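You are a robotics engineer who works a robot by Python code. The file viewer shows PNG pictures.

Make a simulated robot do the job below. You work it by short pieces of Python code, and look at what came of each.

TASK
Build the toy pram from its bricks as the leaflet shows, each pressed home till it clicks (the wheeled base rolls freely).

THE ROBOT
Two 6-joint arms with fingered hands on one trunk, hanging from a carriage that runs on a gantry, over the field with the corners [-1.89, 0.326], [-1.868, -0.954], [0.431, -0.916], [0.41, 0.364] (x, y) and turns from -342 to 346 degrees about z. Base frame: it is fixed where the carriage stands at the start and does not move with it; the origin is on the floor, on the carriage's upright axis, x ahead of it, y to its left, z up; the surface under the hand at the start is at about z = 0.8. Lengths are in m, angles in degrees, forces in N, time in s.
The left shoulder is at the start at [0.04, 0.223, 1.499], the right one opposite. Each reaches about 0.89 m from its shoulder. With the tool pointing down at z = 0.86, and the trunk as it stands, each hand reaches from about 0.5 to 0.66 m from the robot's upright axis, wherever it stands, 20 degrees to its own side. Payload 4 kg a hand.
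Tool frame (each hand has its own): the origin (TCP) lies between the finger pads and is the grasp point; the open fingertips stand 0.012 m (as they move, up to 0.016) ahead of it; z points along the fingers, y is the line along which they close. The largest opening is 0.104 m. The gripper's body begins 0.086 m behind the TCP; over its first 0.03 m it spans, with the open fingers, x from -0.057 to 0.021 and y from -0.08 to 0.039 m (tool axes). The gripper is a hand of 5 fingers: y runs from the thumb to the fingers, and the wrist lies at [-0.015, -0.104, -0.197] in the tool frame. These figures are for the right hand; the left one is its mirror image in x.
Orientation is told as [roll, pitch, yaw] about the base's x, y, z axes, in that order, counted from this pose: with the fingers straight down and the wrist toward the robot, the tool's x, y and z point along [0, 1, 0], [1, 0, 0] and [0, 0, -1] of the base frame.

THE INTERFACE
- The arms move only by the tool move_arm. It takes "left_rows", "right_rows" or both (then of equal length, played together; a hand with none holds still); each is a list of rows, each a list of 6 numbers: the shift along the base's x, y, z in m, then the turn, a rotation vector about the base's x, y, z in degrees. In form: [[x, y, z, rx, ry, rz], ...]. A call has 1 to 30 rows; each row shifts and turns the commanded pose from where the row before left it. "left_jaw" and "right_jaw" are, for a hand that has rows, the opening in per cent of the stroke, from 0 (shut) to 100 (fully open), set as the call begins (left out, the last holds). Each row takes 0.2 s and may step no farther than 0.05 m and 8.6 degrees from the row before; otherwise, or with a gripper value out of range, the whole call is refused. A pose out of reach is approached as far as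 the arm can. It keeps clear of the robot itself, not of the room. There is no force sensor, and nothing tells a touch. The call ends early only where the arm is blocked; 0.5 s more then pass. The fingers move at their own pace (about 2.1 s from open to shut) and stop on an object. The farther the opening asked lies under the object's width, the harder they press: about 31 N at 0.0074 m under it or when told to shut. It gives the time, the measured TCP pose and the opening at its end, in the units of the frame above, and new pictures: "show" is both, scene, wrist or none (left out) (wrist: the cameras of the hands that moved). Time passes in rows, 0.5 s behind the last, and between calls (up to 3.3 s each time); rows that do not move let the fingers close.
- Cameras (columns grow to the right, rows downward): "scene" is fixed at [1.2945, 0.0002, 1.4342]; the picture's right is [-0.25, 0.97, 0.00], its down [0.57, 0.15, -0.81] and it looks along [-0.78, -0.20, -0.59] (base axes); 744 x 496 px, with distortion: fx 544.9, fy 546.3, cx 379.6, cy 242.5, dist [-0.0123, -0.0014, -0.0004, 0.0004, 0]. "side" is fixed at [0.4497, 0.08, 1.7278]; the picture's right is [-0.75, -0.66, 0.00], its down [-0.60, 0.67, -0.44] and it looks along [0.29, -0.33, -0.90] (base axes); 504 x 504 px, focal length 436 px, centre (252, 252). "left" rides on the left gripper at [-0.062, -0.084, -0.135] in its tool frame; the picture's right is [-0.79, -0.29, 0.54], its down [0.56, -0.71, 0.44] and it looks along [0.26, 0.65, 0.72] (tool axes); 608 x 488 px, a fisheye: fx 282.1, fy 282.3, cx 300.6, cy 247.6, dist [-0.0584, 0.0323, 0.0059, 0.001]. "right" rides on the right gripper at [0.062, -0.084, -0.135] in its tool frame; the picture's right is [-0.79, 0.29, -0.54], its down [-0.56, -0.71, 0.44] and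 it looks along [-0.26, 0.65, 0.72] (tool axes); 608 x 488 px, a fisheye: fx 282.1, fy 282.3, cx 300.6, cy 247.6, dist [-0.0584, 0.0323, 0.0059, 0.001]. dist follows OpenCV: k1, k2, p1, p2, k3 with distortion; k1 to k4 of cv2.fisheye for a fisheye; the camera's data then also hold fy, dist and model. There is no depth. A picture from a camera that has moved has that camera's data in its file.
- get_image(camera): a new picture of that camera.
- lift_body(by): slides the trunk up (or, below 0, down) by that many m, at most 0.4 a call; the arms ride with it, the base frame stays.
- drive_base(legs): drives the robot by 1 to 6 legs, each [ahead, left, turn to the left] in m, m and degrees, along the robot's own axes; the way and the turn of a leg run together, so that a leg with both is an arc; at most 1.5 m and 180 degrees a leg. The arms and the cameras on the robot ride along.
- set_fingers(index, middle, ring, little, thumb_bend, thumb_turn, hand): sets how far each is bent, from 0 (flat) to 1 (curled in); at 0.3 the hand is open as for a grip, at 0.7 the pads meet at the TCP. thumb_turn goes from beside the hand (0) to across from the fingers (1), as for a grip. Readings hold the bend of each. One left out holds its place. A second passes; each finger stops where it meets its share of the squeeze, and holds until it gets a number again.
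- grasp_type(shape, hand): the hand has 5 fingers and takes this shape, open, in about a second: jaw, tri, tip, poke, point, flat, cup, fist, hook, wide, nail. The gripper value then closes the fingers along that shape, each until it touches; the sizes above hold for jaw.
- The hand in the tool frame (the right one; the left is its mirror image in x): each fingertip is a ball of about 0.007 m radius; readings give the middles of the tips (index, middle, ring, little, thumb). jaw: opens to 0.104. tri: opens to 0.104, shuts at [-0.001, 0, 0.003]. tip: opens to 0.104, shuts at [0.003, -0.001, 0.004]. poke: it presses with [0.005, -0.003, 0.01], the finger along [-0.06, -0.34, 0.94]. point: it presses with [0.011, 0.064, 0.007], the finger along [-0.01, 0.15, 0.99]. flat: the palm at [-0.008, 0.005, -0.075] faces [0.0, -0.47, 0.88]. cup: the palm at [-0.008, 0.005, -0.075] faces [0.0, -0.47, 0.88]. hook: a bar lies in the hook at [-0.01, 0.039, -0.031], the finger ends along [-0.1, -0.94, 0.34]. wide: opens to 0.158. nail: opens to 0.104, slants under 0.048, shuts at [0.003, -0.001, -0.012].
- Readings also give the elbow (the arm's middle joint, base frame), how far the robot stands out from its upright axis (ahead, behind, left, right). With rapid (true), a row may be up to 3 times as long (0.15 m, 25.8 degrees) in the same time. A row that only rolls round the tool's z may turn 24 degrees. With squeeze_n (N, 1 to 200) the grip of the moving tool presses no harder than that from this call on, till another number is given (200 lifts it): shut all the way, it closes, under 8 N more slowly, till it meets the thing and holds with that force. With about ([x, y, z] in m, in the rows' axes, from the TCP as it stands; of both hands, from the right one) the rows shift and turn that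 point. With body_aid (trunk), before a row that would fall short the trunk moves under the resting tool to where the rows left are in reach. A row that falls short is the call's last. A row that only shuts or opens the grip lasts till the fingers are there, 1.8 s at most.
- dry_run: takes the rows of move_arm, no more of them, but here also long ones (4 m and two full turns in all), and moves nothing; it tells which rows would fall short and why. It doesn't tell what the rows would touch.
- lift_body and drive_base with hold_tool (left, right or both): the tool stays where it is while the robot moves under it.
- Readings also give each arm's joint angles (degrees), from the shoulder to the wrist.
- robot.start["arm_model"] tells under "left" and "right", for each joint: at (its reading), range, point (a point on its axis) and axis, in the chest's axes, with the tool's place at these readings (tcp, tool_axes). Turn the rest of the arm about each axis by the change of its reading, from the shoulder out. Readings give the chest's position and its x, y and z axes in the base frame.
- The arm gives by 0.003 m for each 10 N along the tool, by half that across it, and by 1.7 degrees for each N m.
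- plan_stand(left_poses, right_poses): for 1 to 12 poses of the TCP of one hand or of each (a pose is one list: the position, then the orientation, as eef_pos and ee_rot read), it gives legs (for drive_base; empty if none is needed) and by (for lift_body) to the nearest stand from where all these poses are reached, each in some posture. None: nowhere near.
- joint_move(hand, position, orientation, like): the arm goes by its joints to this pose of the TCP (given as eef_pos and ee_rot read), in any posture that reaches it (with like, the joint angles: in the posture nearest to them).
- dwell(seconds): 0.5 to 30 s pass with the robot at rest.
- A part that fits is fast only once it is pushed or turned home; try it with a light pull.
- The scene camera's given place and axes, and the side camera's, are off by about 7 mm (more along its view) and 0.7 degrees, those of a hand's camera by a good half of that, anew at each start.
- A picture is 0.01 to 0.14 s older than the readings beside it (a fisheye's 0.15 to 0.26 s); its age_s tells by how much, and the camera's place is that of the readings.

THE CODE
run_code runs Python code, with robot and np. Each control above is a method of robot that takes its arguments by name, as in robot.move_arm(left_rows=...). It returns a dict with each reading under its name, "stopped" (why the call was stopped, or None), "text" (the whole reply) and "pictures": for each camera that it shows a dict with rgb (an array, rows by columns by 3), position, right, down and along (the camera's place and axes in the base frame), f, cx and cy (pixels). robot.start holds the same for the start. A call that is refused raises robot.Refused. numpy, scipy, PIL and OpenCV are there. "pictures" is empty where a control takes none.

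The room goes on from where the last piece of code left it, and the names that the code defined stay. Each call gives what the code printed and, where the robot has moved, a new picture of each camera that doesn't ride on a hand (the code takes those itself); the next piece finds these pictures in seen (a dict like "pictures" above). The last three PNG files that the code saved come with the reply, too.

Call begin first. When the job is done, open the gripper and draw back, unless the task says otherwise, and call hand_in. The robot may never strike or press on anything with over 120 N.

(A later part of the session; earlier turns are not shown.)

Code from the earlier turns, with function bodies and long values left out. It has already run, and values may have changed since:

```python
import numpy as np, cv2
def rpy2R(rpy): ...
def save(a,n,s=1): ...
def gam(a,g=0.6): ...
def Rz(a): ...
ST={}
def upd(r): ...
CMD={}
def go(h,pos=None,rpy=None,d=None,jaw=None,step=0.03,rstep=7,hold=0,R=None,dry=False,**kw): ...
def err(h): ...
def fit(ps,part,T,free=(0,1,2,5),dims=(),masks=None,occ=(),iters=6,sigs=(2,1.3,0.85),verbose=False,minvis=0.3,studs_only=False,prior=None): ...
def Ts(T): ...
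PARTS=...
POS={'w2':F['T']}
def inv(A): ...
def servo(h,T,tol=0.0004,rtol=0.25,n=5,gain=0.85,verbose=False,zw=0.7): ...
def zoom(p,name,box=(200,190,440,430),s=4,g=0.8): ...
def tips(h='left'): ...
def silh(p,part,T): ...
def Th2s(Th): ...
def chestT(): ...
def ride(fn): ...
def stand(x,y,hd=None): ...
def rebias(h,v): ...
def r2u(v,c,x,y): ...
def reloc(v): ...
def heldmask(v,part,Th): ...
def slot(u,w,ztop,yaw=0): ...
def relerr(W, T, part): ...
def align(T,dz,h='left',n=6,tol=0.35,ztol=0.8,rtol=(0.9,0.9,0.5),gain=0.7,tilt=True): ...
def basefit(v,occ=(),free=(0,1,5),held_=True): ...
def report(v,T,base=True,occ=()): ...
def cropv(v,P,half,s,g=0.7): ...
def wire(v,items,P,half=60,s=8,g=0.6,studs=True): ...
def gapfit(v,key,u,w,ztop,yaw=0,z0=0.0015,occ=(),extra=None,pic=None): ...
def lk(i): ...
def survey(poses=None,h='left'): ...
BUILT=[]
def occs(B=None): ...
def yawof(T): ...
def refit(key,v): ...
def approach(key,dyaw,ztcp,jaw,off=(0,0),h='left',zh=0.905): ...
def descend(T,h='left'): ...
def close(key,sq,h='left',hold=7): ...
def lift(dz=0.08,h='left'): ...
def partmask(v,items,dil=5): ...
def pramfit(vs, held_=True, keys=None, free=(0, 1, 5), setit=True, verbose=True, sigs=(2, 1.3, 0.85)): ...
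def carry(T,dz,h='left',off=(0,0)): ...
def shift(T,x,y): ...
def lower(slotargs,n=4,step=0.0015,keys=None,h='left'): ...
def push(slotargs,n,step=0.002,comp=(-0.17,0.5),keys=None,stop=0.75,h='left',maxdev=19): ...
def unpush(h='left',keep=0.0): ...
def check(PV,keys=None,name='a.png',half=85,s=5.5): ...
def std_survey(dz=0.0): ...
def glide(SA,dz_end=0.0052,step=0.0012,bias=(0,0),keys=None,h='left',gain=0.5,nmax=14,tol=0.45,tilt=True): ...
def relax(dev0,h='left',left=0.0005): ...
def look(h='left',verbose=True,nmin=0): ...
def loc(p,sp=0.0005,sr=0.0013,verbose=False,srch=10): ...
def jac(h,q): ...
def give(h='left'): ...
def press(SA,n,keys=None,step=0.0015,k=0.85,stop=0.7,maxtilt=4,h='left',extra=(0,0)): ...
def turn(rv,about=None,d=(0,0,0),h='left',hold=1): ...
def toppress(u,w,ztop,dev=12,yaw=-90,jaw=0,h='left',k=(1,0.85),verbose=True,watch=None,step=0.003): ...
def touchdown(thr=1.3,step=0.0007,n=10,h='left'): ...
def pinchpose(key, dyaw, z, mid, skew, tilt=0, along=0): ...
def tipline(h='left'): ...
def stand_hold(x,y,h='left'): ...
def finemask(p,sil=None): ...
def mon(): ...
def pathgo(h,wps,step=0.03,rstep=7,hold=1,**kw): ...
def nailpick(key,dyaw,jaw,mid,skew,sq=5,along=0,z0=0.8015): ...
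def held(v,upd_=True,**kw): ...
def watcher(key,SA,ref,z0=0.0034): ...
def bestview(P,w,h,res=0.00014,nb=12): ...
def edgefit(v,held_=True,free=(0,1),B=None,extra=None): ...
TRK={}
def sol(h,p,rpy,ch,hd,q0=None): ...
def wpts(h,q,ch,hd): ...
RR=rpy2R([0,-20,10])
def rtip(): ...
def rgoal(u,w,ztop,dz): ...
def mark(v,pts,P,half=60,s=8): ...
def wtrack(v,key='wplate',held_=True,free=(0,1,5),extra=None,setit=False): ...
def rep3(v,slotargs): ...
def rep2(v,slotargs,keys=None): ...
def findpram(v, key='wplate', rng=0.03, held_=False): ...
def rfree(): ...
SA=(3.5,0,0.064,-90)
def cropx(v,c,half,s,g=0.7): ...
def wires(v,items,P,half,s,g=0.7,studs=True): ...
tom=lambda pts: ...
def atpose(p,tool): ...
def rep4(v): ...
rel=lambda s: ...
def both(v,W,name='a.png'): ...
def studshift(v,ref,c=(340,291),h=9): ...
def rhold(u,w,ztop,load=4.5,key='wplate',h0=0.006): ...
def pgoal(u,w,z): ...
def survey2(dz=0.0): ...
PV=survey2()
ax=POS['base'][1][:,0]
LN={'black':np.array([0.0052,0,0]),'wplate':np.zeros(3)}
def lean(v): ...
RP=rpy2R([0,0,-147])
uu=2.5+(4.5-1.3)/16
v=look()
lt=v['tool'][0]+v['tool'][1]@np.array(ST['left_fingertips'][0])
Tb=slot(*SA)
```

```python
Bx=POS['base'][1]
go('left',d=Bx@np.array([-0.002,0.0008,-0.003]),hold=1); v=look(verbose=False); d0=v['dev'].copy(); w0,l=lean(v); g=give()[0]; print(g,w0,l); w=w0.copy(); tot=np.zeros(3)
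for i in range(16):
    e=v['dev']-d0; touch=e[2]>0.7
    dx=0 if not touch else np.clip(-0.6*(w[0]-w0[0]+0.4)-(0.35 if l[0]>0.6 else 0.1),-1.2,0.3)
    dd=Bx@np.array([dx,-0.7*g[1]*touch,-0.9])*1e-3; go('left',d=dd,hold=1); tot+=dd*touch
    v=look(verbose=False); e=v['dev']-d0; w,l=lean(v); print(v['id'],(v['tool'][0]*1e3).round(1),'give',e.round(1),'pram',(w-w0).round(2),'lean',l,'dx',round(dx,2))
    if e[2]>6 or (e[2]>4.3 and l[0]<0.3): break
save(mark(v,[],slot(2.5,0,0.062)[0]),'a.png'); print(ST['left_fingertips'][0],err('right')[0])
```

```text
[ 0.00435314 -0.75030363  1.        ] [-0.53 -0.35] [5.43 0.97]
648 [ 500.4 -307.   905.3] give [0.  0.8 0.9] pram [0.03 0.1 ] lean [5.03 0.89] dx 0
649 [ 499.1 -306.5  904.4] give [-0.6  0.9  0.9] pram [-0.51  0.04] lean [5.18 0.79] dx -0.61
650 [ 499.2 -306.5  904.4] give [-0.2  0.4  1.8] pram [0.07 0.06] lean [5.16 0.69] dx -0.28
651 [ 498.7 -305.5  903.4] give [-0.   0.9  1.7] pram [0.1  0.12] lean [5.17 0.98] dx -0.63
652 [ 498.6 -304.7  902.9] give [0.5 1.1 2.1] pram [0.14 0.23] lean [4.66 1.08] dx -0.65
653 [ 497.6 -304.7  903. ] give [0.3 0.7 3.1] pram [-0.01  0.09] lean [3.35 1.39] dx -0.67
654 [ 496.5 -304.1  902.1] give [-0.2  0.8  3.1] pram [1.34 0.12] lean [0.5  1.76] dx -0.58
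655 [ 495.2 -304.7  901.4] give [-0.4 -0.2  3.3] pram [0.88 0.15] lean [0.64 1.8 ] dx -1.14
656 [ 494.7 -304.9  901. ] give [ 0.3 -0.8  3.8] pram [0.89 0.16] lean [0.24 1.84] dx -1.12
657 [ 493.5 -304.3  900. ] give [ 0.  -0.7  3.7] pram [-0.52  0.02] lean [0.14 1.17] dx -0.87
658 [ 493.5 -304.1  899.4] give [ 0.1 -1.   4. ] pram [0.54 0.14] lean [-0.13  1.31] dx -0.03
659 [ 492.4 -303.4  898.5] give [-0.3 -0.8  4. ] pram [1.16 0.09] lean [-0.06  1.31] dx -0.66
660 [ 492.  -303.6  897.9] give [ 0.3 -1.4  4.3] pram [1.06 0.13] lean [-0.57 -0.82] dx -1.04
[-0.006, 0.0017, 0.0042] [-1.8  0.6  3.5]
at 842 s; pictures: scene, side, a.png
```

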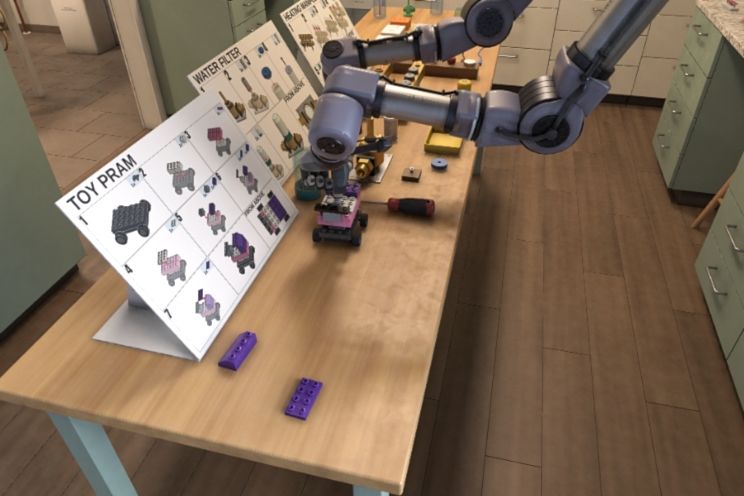

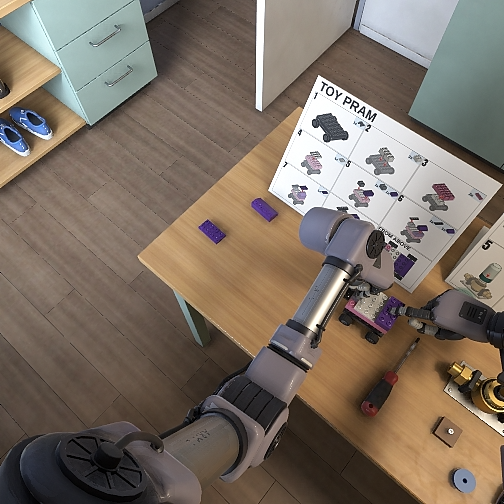

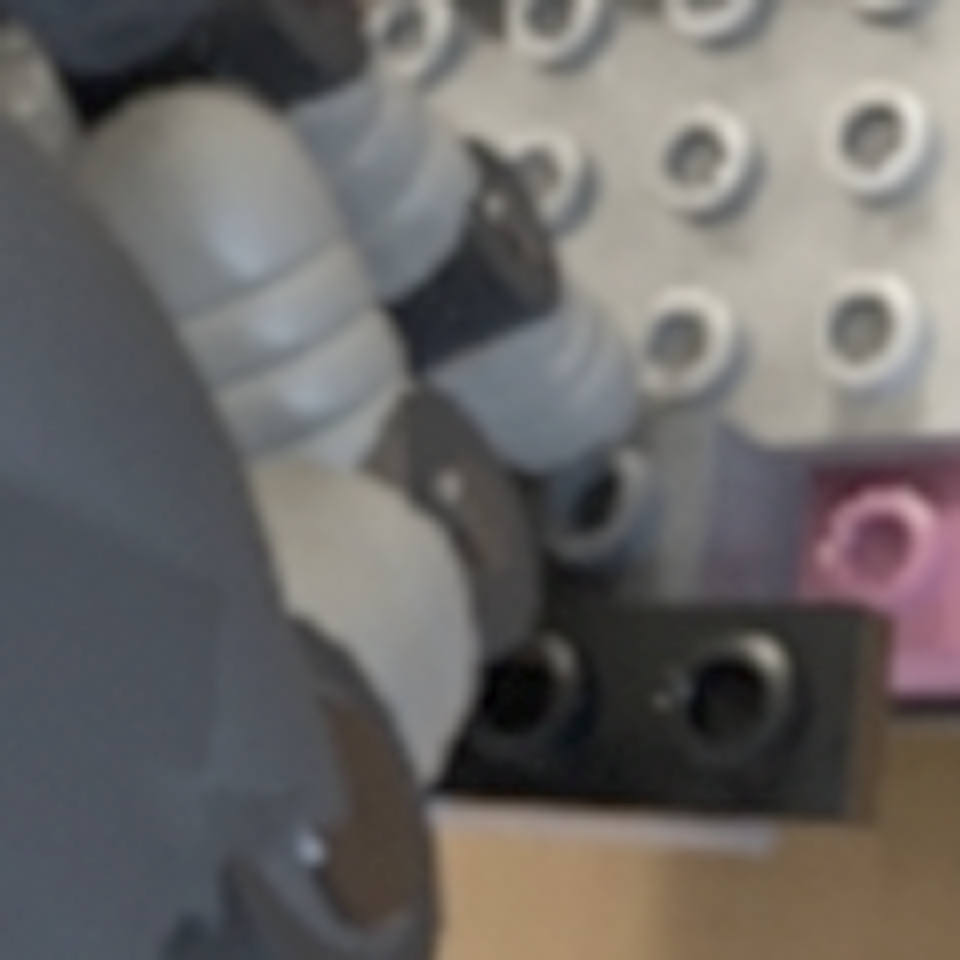

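```python
LN['black']=LN['wplate'].copy()
for i in range(10):
    e=v['dev']-d0; on=e[2]>0.8
    dd=Bx@np.array([-0.3 if i<5 else 0,0.4*g[1]*on,1.0 if i<7 else 2.5])*1e-3; go('left',d=dd,hold=1)
    v=look(verbose=False); e=v['dev']-d0; LN['black']=LN['wplate'].copy(); w,l=lean(v); print(v['id'],(v['tool'][0]*1e3).round(1),'give',e.round(1),'pram',(w-w0).round(2),'lean',l)
a=mark(v,[],slot(2.5,0,0.062)[0])
go('left',d=[0,0,0.025],step=0.008); go('left',d=[0.05,0,0],hold=1); v=look(); print(lean(v))
save(np.hstack([a,mark(v,[],slot(2.5,0,0.062)[0])]),'a.png')
```

```text
661 [ 490.7 -303.3  898.2] give [-0.6 -0.8  3.6] pram [-0.45  0.04] lean [-0.6  -1.03]
662 [ 490.5 -302.5  898. ] give [-0.6  0.3  2.4] pram [-0.16  0.05] lean [-0.62 -0.81]
663 [ 490.2 -301.9  897.9] give [-0.6  1.2  1.3] pram [0.68 0.03] lean [-0.64 -0.88]
664 [ 489.8 -302.   899.3] give [-0.7  1.4  1.7] pram [0.52 0.12] lean [-0.54 -0.95]
665 [ 490.  -303.1  899.7] give [-0.2  0.6  1.1] pram [0.38 0.01] lean [-0.56 -0.89]
666 [ 490.2 -303.2  900.4] give [-0.1  0.8  0.8] pram [-1.29  0.01] lean [-0.44 -0.55]
667 [ 490.1 -303.3  901.7] give [-0.2  0.8  1.1] pram [-0.34  0.03] lean [-0.41 -0.92]
668 [ 490.2 -303.1  903.4] give [-0.1  1.2  0.3] pram [ 0.46 -0.01] lean [-0.55 -0.76]
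669 [ 489.9 -303.1  905.3] give [-0.4  1.3 -0.3] pram [-0.13 -0.07] lean [-0.36 -0.84]
670 [ 489.9 -302.6  908.4] give [-0.4  1.8  0.3] pram [0.43 0.02] lean [-0.73 -0.98]
#671 n=49 tool [ 540.3 -301.8  933.4] [  -0.18   -0.06 -147.04] dev [ 0.7  2.3 -0.4] [ 0.12  0.15 -0.04] w 0.0
(array([-0.79, -0.38]), array([0.01, 1.  ]))
at 853 s; pictures: scene, side, a.png
```

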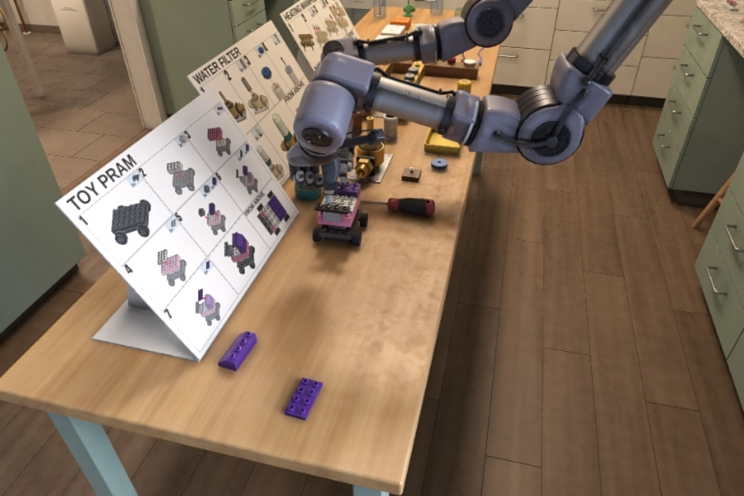

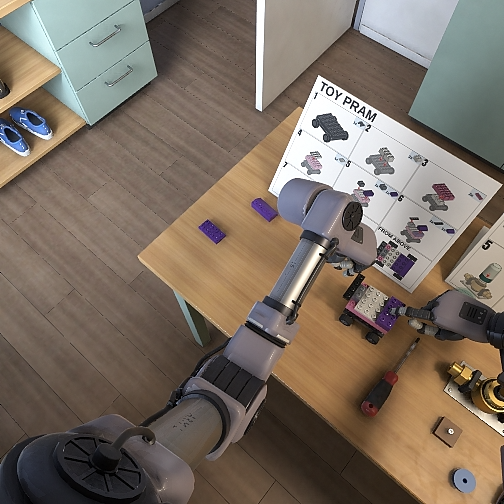

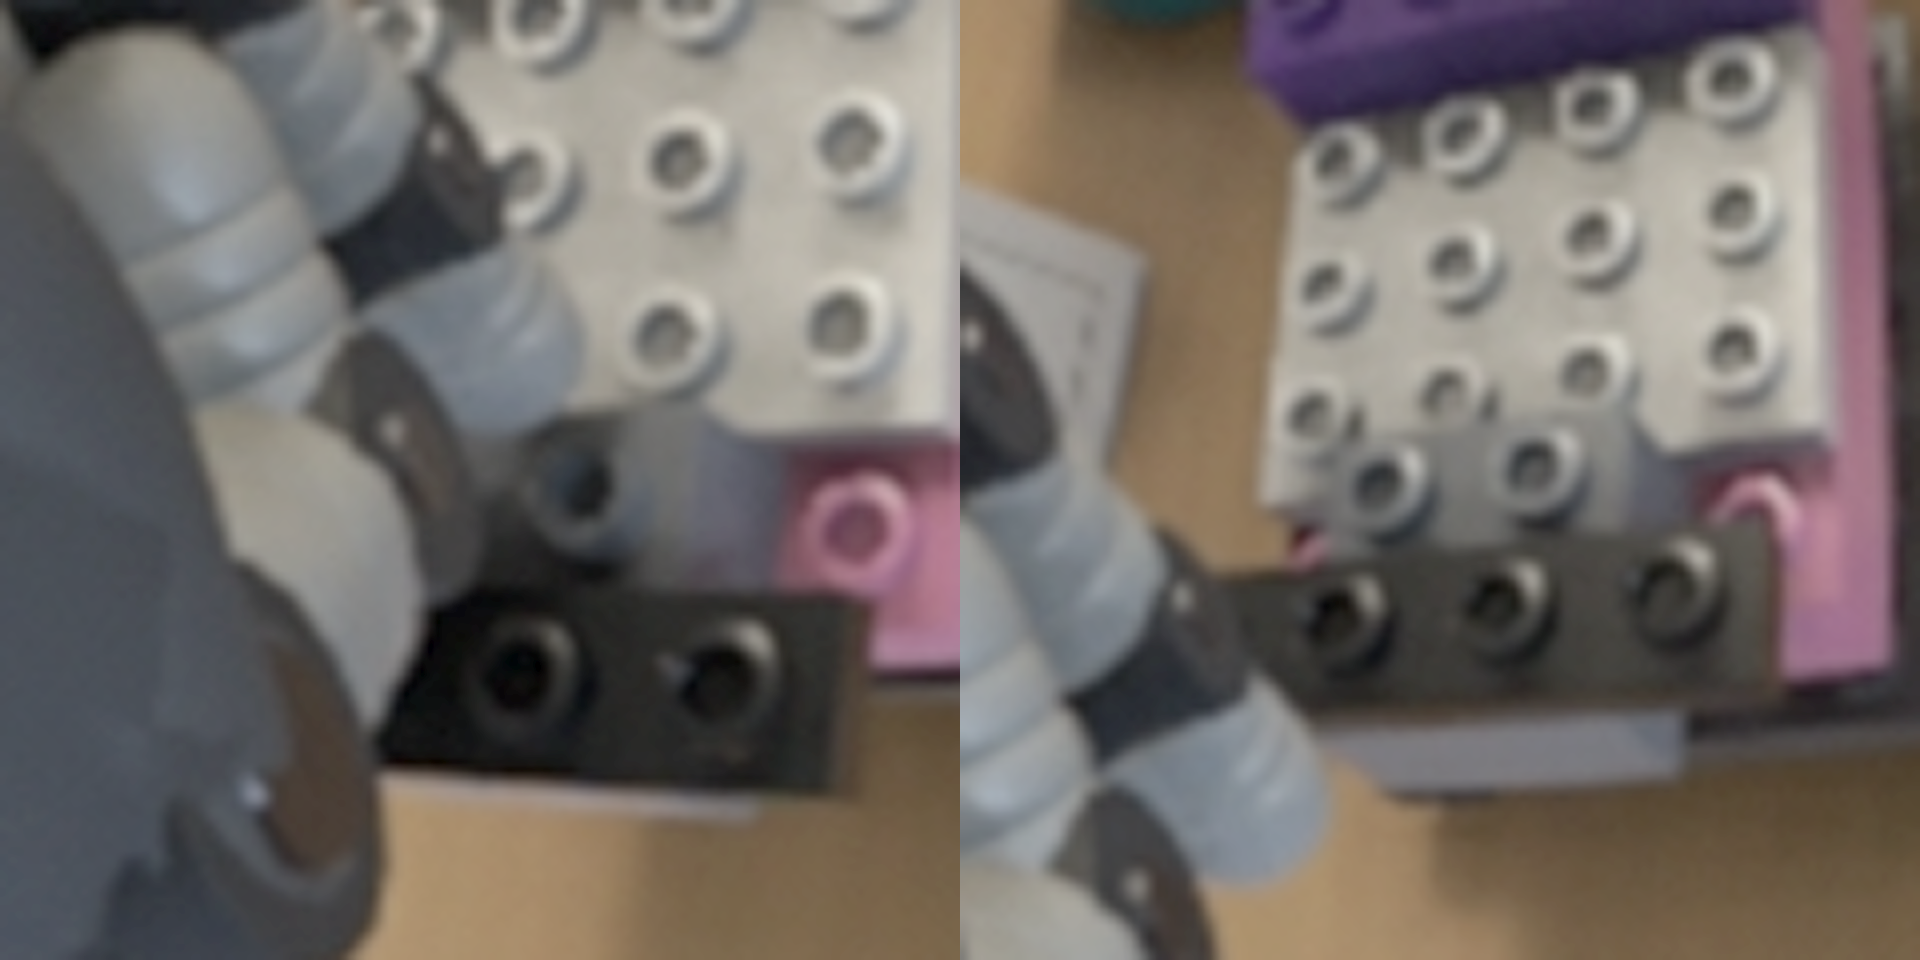

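```python
go('right',d=[0.0003,-0.0006,0.003],step=0.0005); go('right',d=[0,0,0.006],step=0.0008); go('right',d=[0,0,0.07],step=0.01)
go('left',[0.565,-0.30,0.935],[0,0,-100]); upd(robot.grasp_type(shape='tri',hand='left')); go('left',jaw=40,hold=3); tips(); v=look(); print(Ts(findpram(v)))
go('right',[0.22,-0.31,1.02],[0,-10,-20]); go('right',[0.10,-0.25,1.04],[0,0,-78])
PV=survey2(); check(PV,half=95,s=4.8)
```

```text
left tips [[-8.3, 27.9, 3.2], [10.4, 28.7, 4.0], [-0.4, -28.9, 3.0]] w 0.0421 bend [0.54, 0.54, 0.95, 0.96, 0.53, 1.0]
#672 n=93 tool [ 565.6 -298.2  935.6] [ -0.08   0.07 -99.94] dev [0.6 1.8 0.6] [0.09 0.07 0.06] w 0.0421
coarse (np.float64(22.82193801693694), np.float64(-0.003999999999999976))
[ 452.52 -306.91  830.  ] [0.   0.   4.43]
pram [ 452.5  -306.81  830.  ] [0.   0.   4.67]
   base off [-0.14 -0.15  0.14] [ 0.3  -0.63  0.  ] sd [0.41 0.37 0.73] 2
   w2 off [0. 0. 0.] [0. 0. 0.] sd [3. 3. 3.] 0
   w1 off [0. 0. 0.] [0. 0. 0.] sd [3. 3. 3.] 0
   pink1 off [0. 0. 0.] [0. 0. 0.] sd [3. 3. 3.] 0
   pink2 off [0.1  0.34 0.41] [ 0.13 -0.36  0.04] sd [0.2  0.49 0.68] 4
   wplate off [ 0.15 -0.06  0.24] [-0.14 -0.19  0.07] sd [0.06 0.07 0.1 ] 4
   pbrick off [ 0.01 -0.04  0.1 ] [-0.08  0.11  0.11] sd [0.08 0.07 0.11] 4
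   grey off [0.18 0.15 0.56] [-2.35 -1.72  0.18] sd [0.1  0.14 0.21] 4
   black off [0.06 0.35 0.32] [-2.    0.59 -0.25] sd [0.08 0.12 0.19] 4
at 875 s; pictures: scene, side, a.png
```

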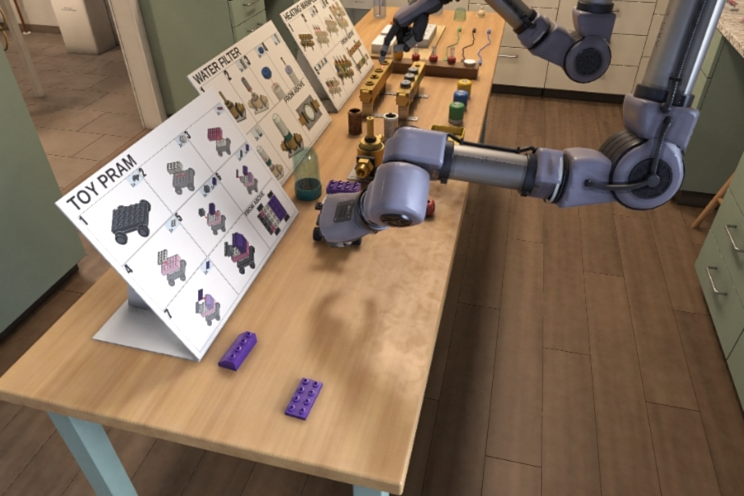

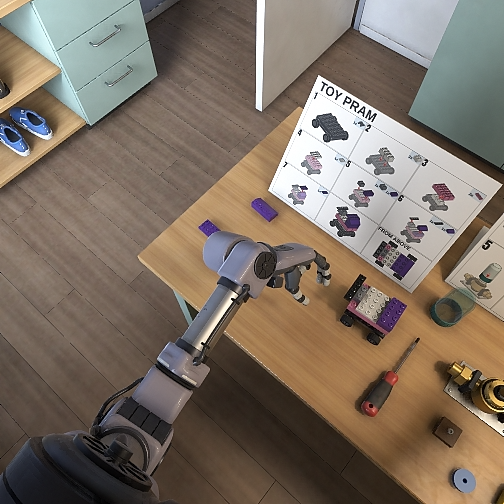

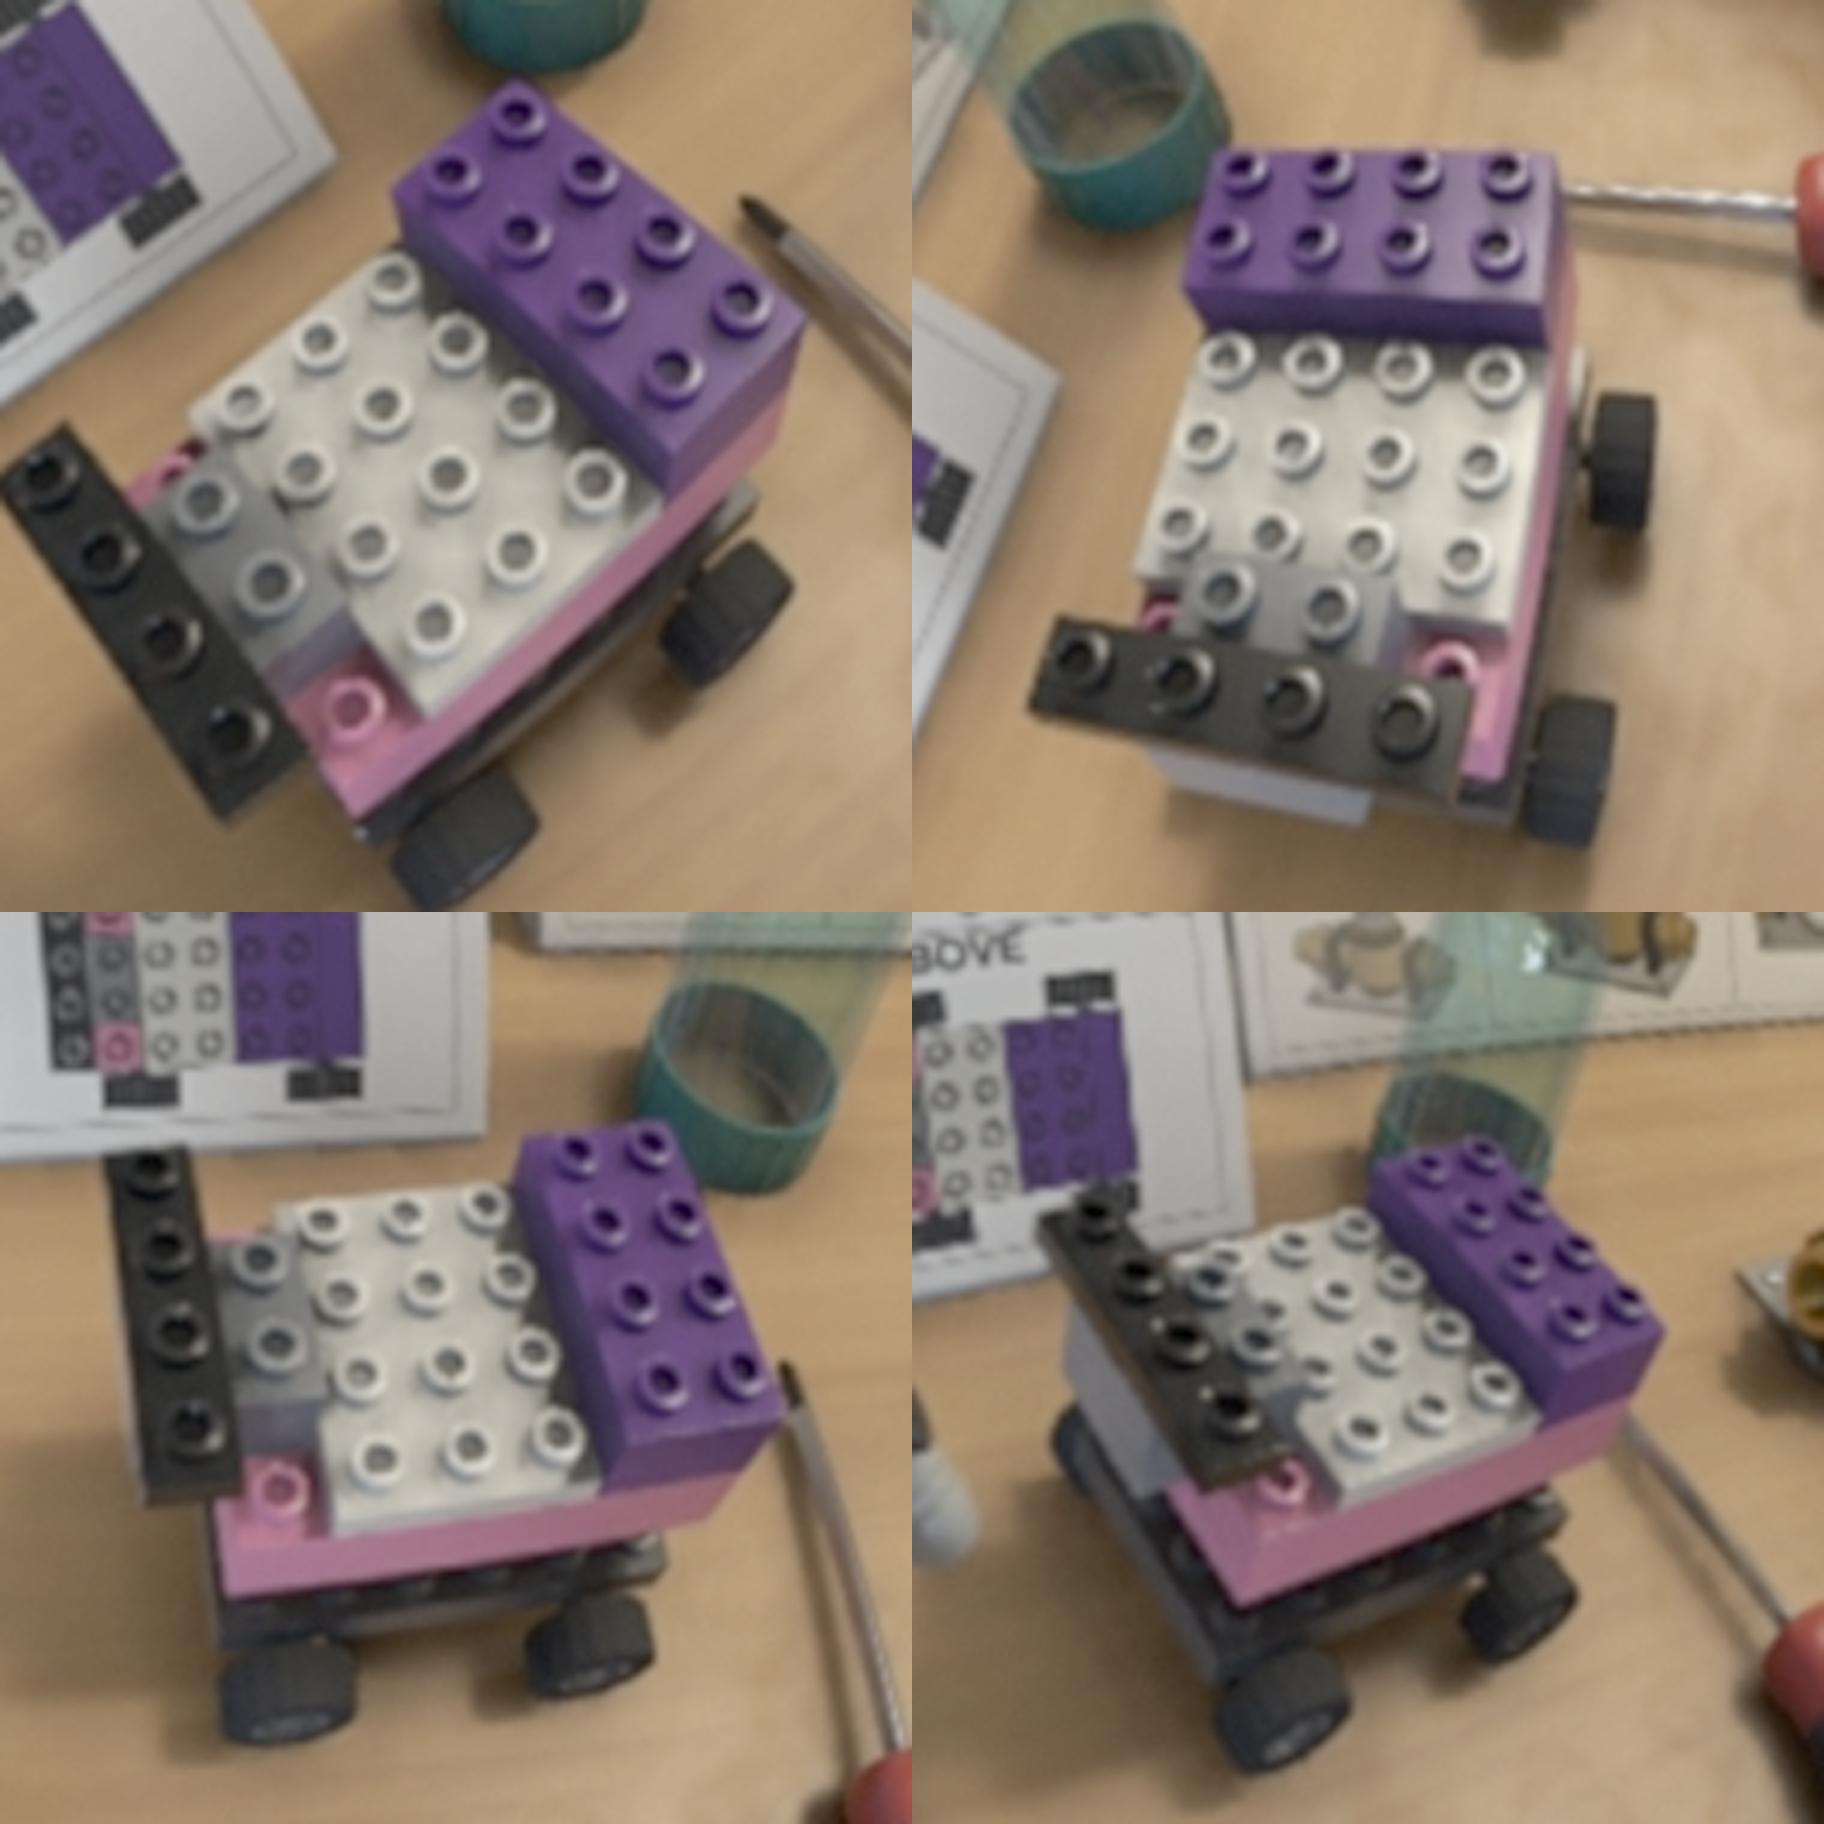

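```python
POS['base']=pramfit(PV,held_=False,keys=['wplate','pbrick'],verbose=False); Bx=POS['base'][1]
go('left',[0.565,-0.30,0.945],[0,0,-110]); upd(robot.grasp_type(shape='nail',hand='left')); go('left',jaw=25,hold=4); upd(robot.grasp_type(shape='poke',hand='left')); go('left',hold=2); print(ST['left_fingertips'])
assert abs(ST['left_fingertips'][4][1])<0.012 and abs(ST['left_fingertips'][0][1])<0.004
def lean2(v):
    m=finemask(v['raw']); O=occs(); o={}
    for j,(k,u,w,z,y) in enumerate(BUILT):
        if k in('wplate','black','pbrick'):
            T=slot(u,w,z,y); T1=(T[0]+LN['wplate'],T[1])
            try:
                F=fit([v],PARTS[k],T1,masks=[m],studs_only=True,free=(0,1),occ=[(q[0],(q[1][0]+LN['wplate'],q[1][1])) for i,q in enumerate(O) if i!=j],minvis=0.03,sigs=(2,1.3,0.85))
                if k=='wplate': LN[k]=F['T'][0]-T[0]
                o[k]=(POS['base'][1].T@(F['T'][0]-T[0])*1e3)[:2]
            except Exception: o[k]=np.full(2,np.nan)
    return o['wplate'].round(2),(o['black']-o['wplate']).round(2),(o['pbrick']-o['wplate']).round(2)
LN['wplate']=np.zeros(3); RP=rpy2R([0,0,-146])
go('left',pgoal(2.4,-0.5,0.93),R=RP,hold=1); v=look(); rebias('left',v); print(lean2(v))
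go('left',pgoal(2.4,-0.5,0.907),R=RP,hold=2,step=0.006); v=servo('left',(pgoal(2.4,-0.5,0.906),RP),n=2,tol=0.0006,rtol=1); print(lean2(v))
lt=v['tool'][0]+v['tool'][1]@np.array(ST['left_fingertips'][0]); print(Bx.T@(lt-POS['base'][0]))
save(wires(v,[(PARTS['grey'],slot(3,0,.0576,0),(255,255,0))],slot(2.5,0,0.062)[0],60,8),'a.png')
```

```text
[[-0.0051, -0.0021, 0.0032], [0.0099, -0.0036, -0.0472], [0.0251, -0.008, -0.0549], [0.0411, -0.0101, -0.0623], [-0.0065, -0.0027, -0.0411]]
#677 n=1 tool [ 494.1 -315.5  931. ] [   0.08    0.16 -146.29] dev [-0.   1.1  1. ] [ 0.02 -0.18 -0.29] w 0.0
(array([-1.47,  1.12]), array([-2.02,  0.86]), array([0.24, 1.08]))
servo 2 left over [ 0.5   0.85 -0.86] [-0.03  0.01  0.09] dev [ 0.8 -1.7  0.9] n 67
(array([ 0.38, -0.34]), array([-0.53, -1.13]), array([-0.02,  0.01]))
[ 0.03943077 -0.00836387  0.07366214]
at 887 s; pictures: scene, side, a.png
```

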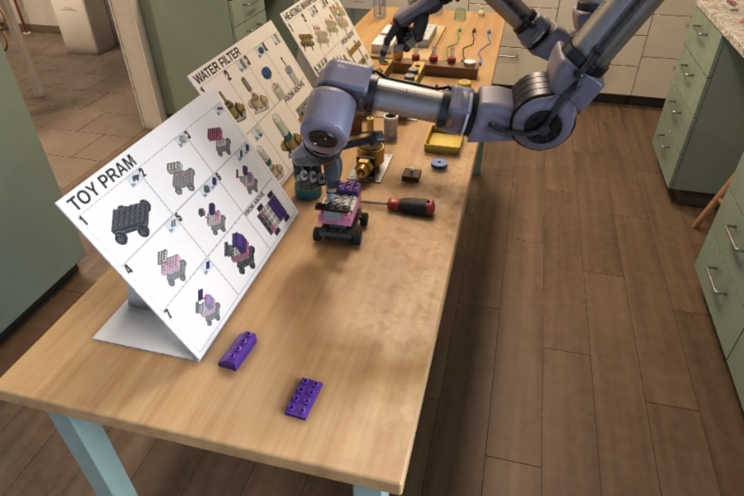

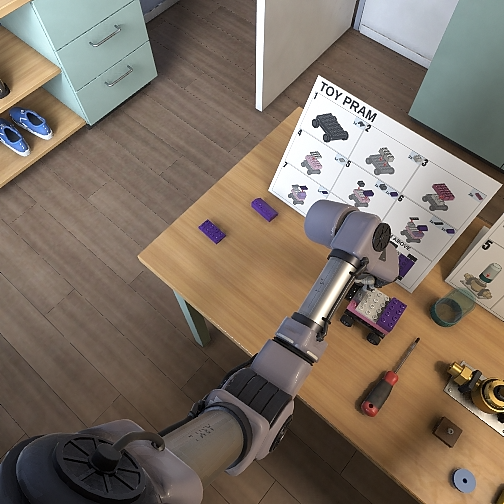

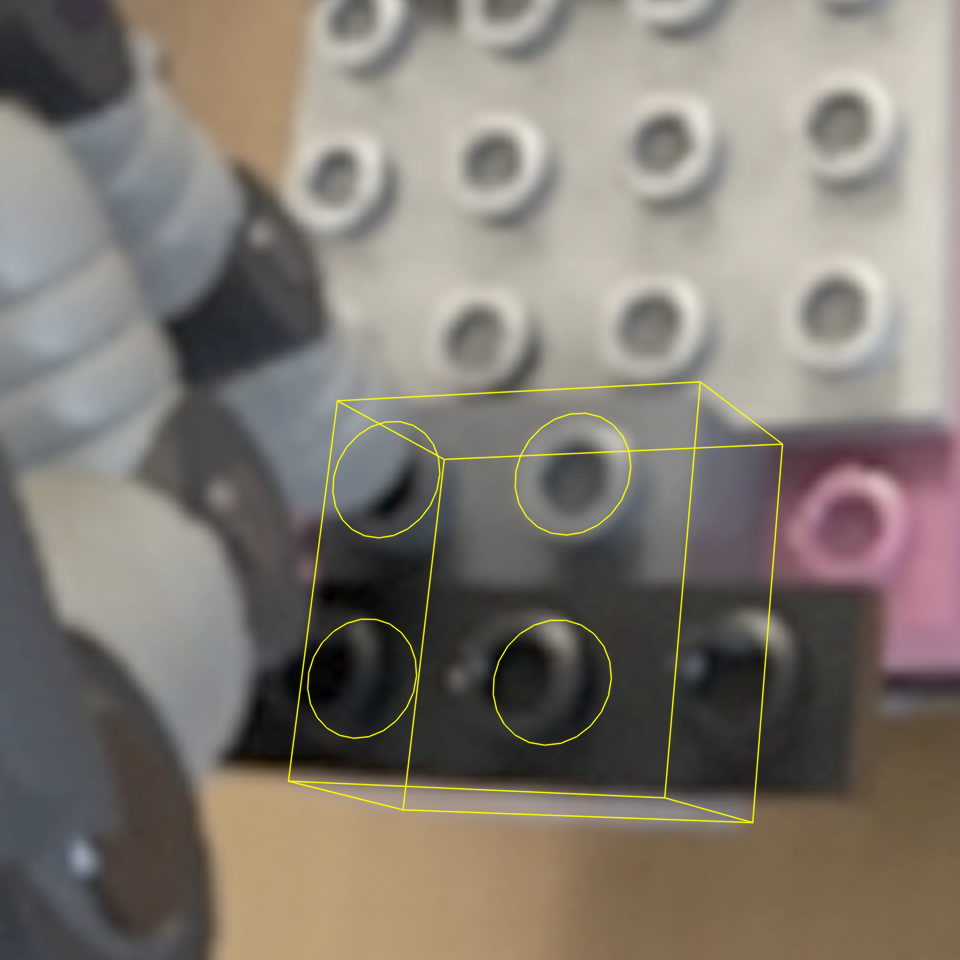

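```python
def softpress(zmin,emax=4.5,watch=lean2,step=0.0008,ky=0.75,kx=0.0,nmax=16):
    v=look(verbose=False); d0=v['dev'].copy(); g=give()[0]; p0=CMD['left'][0].copy(); z=0; log=[]; ez=0
    for i in range(nmax):
        z-=step; lat=-np.array([kx*g[0],ky*g[1],0])*max(ez-0.3,0)*1e-3
        go('left',p0+lat+[0,0,z],hold=1); log.append(CMD['left'][0].copy()); v=look(verbose=False); e=v['dev']-d0; ez=max(ez,e[2])
        print(v['id'],(v['tool'][0]*1e3).round(1),'give',e.round(1),*watch(v))
        if e[2]>emax or v['tool'][0][2]<zmin: break
    return v,log,p0
def softback(log,p0,watch=lean2):
    for i,p in enumerate(log[::-1][1:]+[p0]):
        go('left',p,hold=0)
    go('left',d=[0,0,0.004],step=0.002,hold=1); v=look(verbose=False); print('back',*watch(v)); return v
v,log,p0=softpress(0.9003); a=wires(v,[(PARTS['grey'],slot(3,0,.0576,0),(255,255,0))],slot(2.5,0,0.062)[0],60,8)
v=softback(log,p0); save(np.hstack([a,wires(v,[(PARTS['grey'],slot(3,0,.0576,0),(255,255,0))],slot(2.5,0,0.062)[0],60,8)]),'a.png')
```

```text
682 [ 493.3 -316.6  906.1] give [-0.3  0.8 -0. ] [ 0.54 -0.33] [0.2  0.68] [-0.03  0.  ]
683 [ 493.4 -316.5  904.7] give [-0.2  1.  -0.6] [ 0.68 -0.3 ] [0.12 0.83] [0.01 0.08]
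684 [ 493.5 -316.5  904.4] give [-0.1  1.  -0.1] [ 0.71 -0.29] [-0.58 -1.25] [-0.    0.04]
685 [ 493.4 -316.6  903.9] give [-0.2  0.9  0.2] [ 0.49 -0.26] [0.22 0.65] [-0.01  0.02]
686 [ 494.6 -316.8  903.3] give [1.  0.6 0.4] [ 1.58 -0.36] [-1.24 -2.04] [0.02 0.04]
687 [ 494.5 -317.   903.1] give [0.9 0.4 1.1] [ 2.03 -0.35] [-1.18 -2.11] [-0.07  0.02]
688 [ 494.5 -316.7  902.9] give [0.9 0.3 1.7] [ 1.75 -0.33] [-1.03 -2.  ] [-0.    0.01]
689 [ 494.4 -316.4  903. ] give [0.7 0.3 2.6] [ 1.29 -0.34] [-1.2  -2.07] [-0.07  0.07]
690 [ 494.2 -316.8  902.7] give [ 0.6 -0.6  3. ] [ 1.61 -0.32] [-0.6 -1.8] [-0.06  0.03]
691 [ 494.7 -316.9  902.2] give [ 1.1 -1.   3.3] [ 3.38 -0.24] [-0.69 -2.09] [-0.15 -0.03]
692 [ 494.2 -314.1  899. ] give [0.6 1.6 0.9] [-1.6  -0.24] [-2.24  2.07] [-0.38 -0.09]
back [-1.86 -0.13] [1.13 2.62] [-0.29 -0.22]
at 900 s; pictures: scene, side, a.png
```

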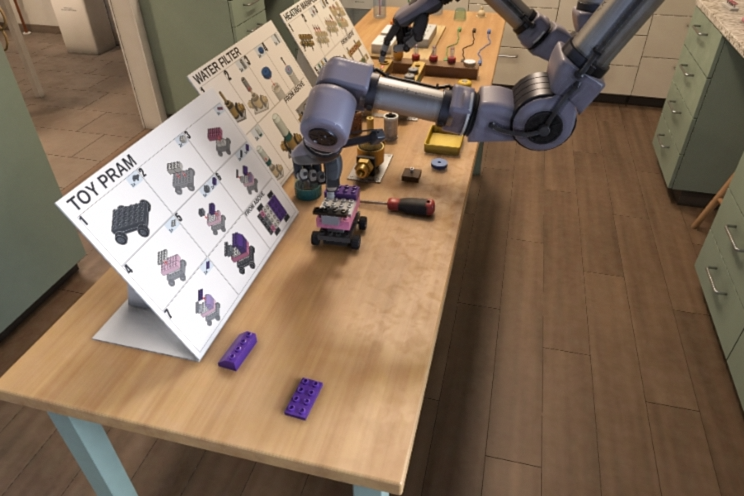

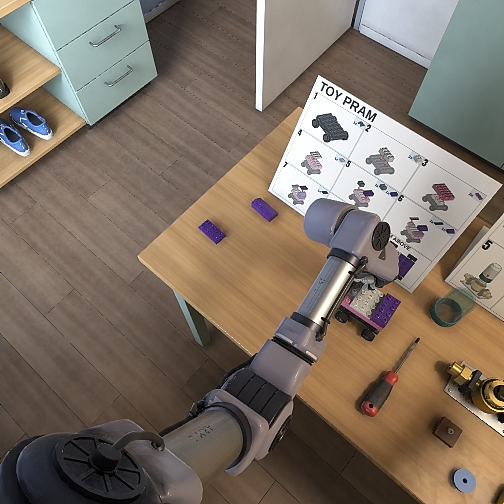

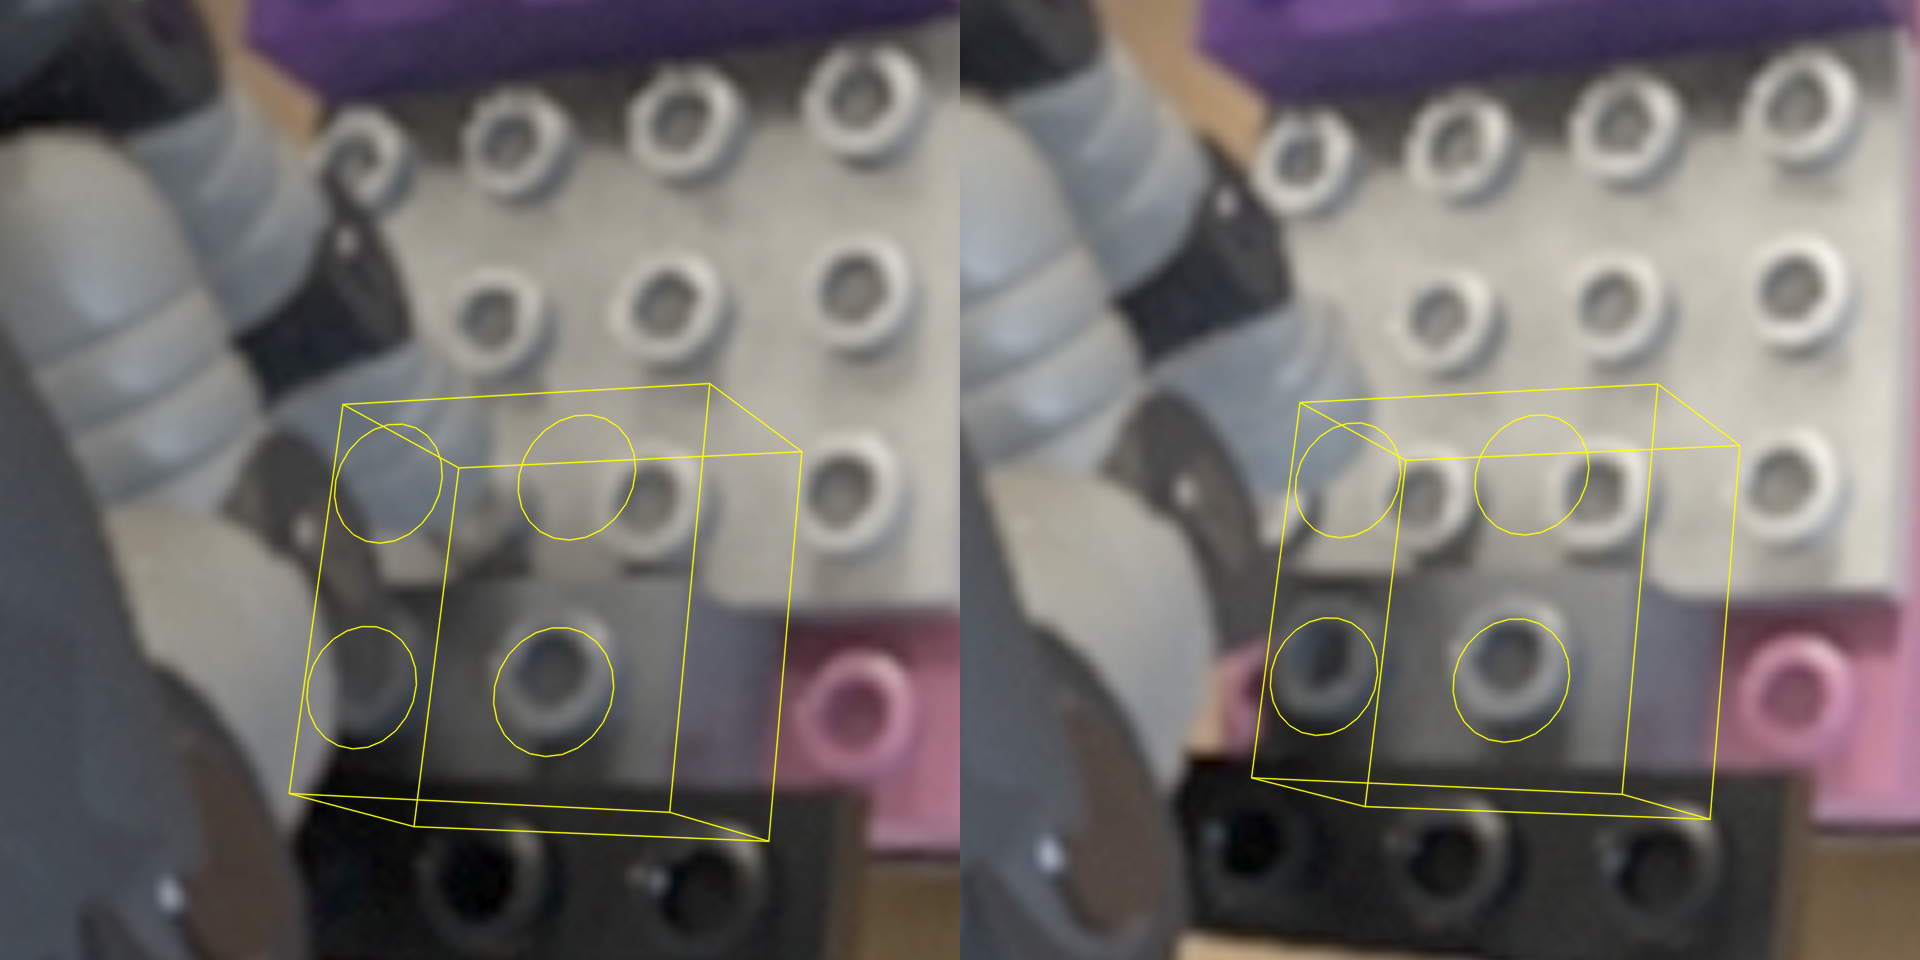

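```python
go('left',d=[0,0,0.03],step=0.008); go('left',[0.575,-0.30,0.94],[0,0,-100]); upd(robot.grasp_type(shape='tri',hand='left')); go('left',jaw=40,hold=3); tips(); v=look()
POS['base']=shift(POS['base'],0.014,0); print(Ts(findpram(v,rng=0.006)))
PV=survey2(); check(PV,half=95,s=4.8)
```

```text
left tips [[-8.1, 28.2, 4.7], [10.9, 28.4, 4.0], [-0.2, -29.7, 2.8]] w 0.0431 bend [0.54, 0.54, 0.95, 0.96, 0.53, 1.0]
#694 n=113 tool [ 574.9 -299.8  939.5] [  0.02  -0.27 -99.95] dev [-0.1  0.2 -0.5] [-0.27  0.03  0.05] w 0.0431
coarse (np.float64(26.22131655546109), np.float64(0.0))
numpy/_core/fromnumeric.py:3860: RuntimeWarning: Mean of empty slice.
  return _methods._mean(a, axis=axis, dtype=dtype,
numpy/_core/_methods.py:144: RuntimeWarning: invalid value encountered in scalar divide
  ret = ret.dtype.type(ret / rcount)
[ 466.41 -305.75  830.  ] [0.   0.   4.63]
pram [ 466.29 -305.89  830.  ] [0.   0.   4.65]
   base off [-0.16  0.54  0.51] [ 0.04 -1.44 -0.34] sd [0.38 0.39 0.74] 2
   w2 off [0. 0. 0.] [0. 0. 0.] sd [3. 3. 3.] 0
   w1 off [0. 0. 0.] [0. 0. 0.] sd [3. 3. 3.] 0
   pink1 off [0. 0. 0.] [0. 0. 0.] sd [3. 3. 3.] 0
   pink2 off [0.05 0.29 0.2 ] [ 0.52 -0.26  0.44] sd [0.19 0.47 0.68] 4
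   wplate off [0.14 0.11 0.15] [-0.22 -0.19  0.13] sd [0.06 0.07 0.1 ] 4
   pbrick off [0.05 0.16 0.17] [-0.12  0.04  0.26] sd [0.08 0.07 0.11] 4
   grey off [ 0.08 -0.27 -0.1 ] [-0.42 -1.7   0.15] sd [0.11 0.13 0.23] 4
   black off [-0.05 -0.18 -0.11] [-0.32 -0.45 -0.01] sd [0.08 0.13 0.19] 4
at 913 s; pictures: scene, side, a.png
```

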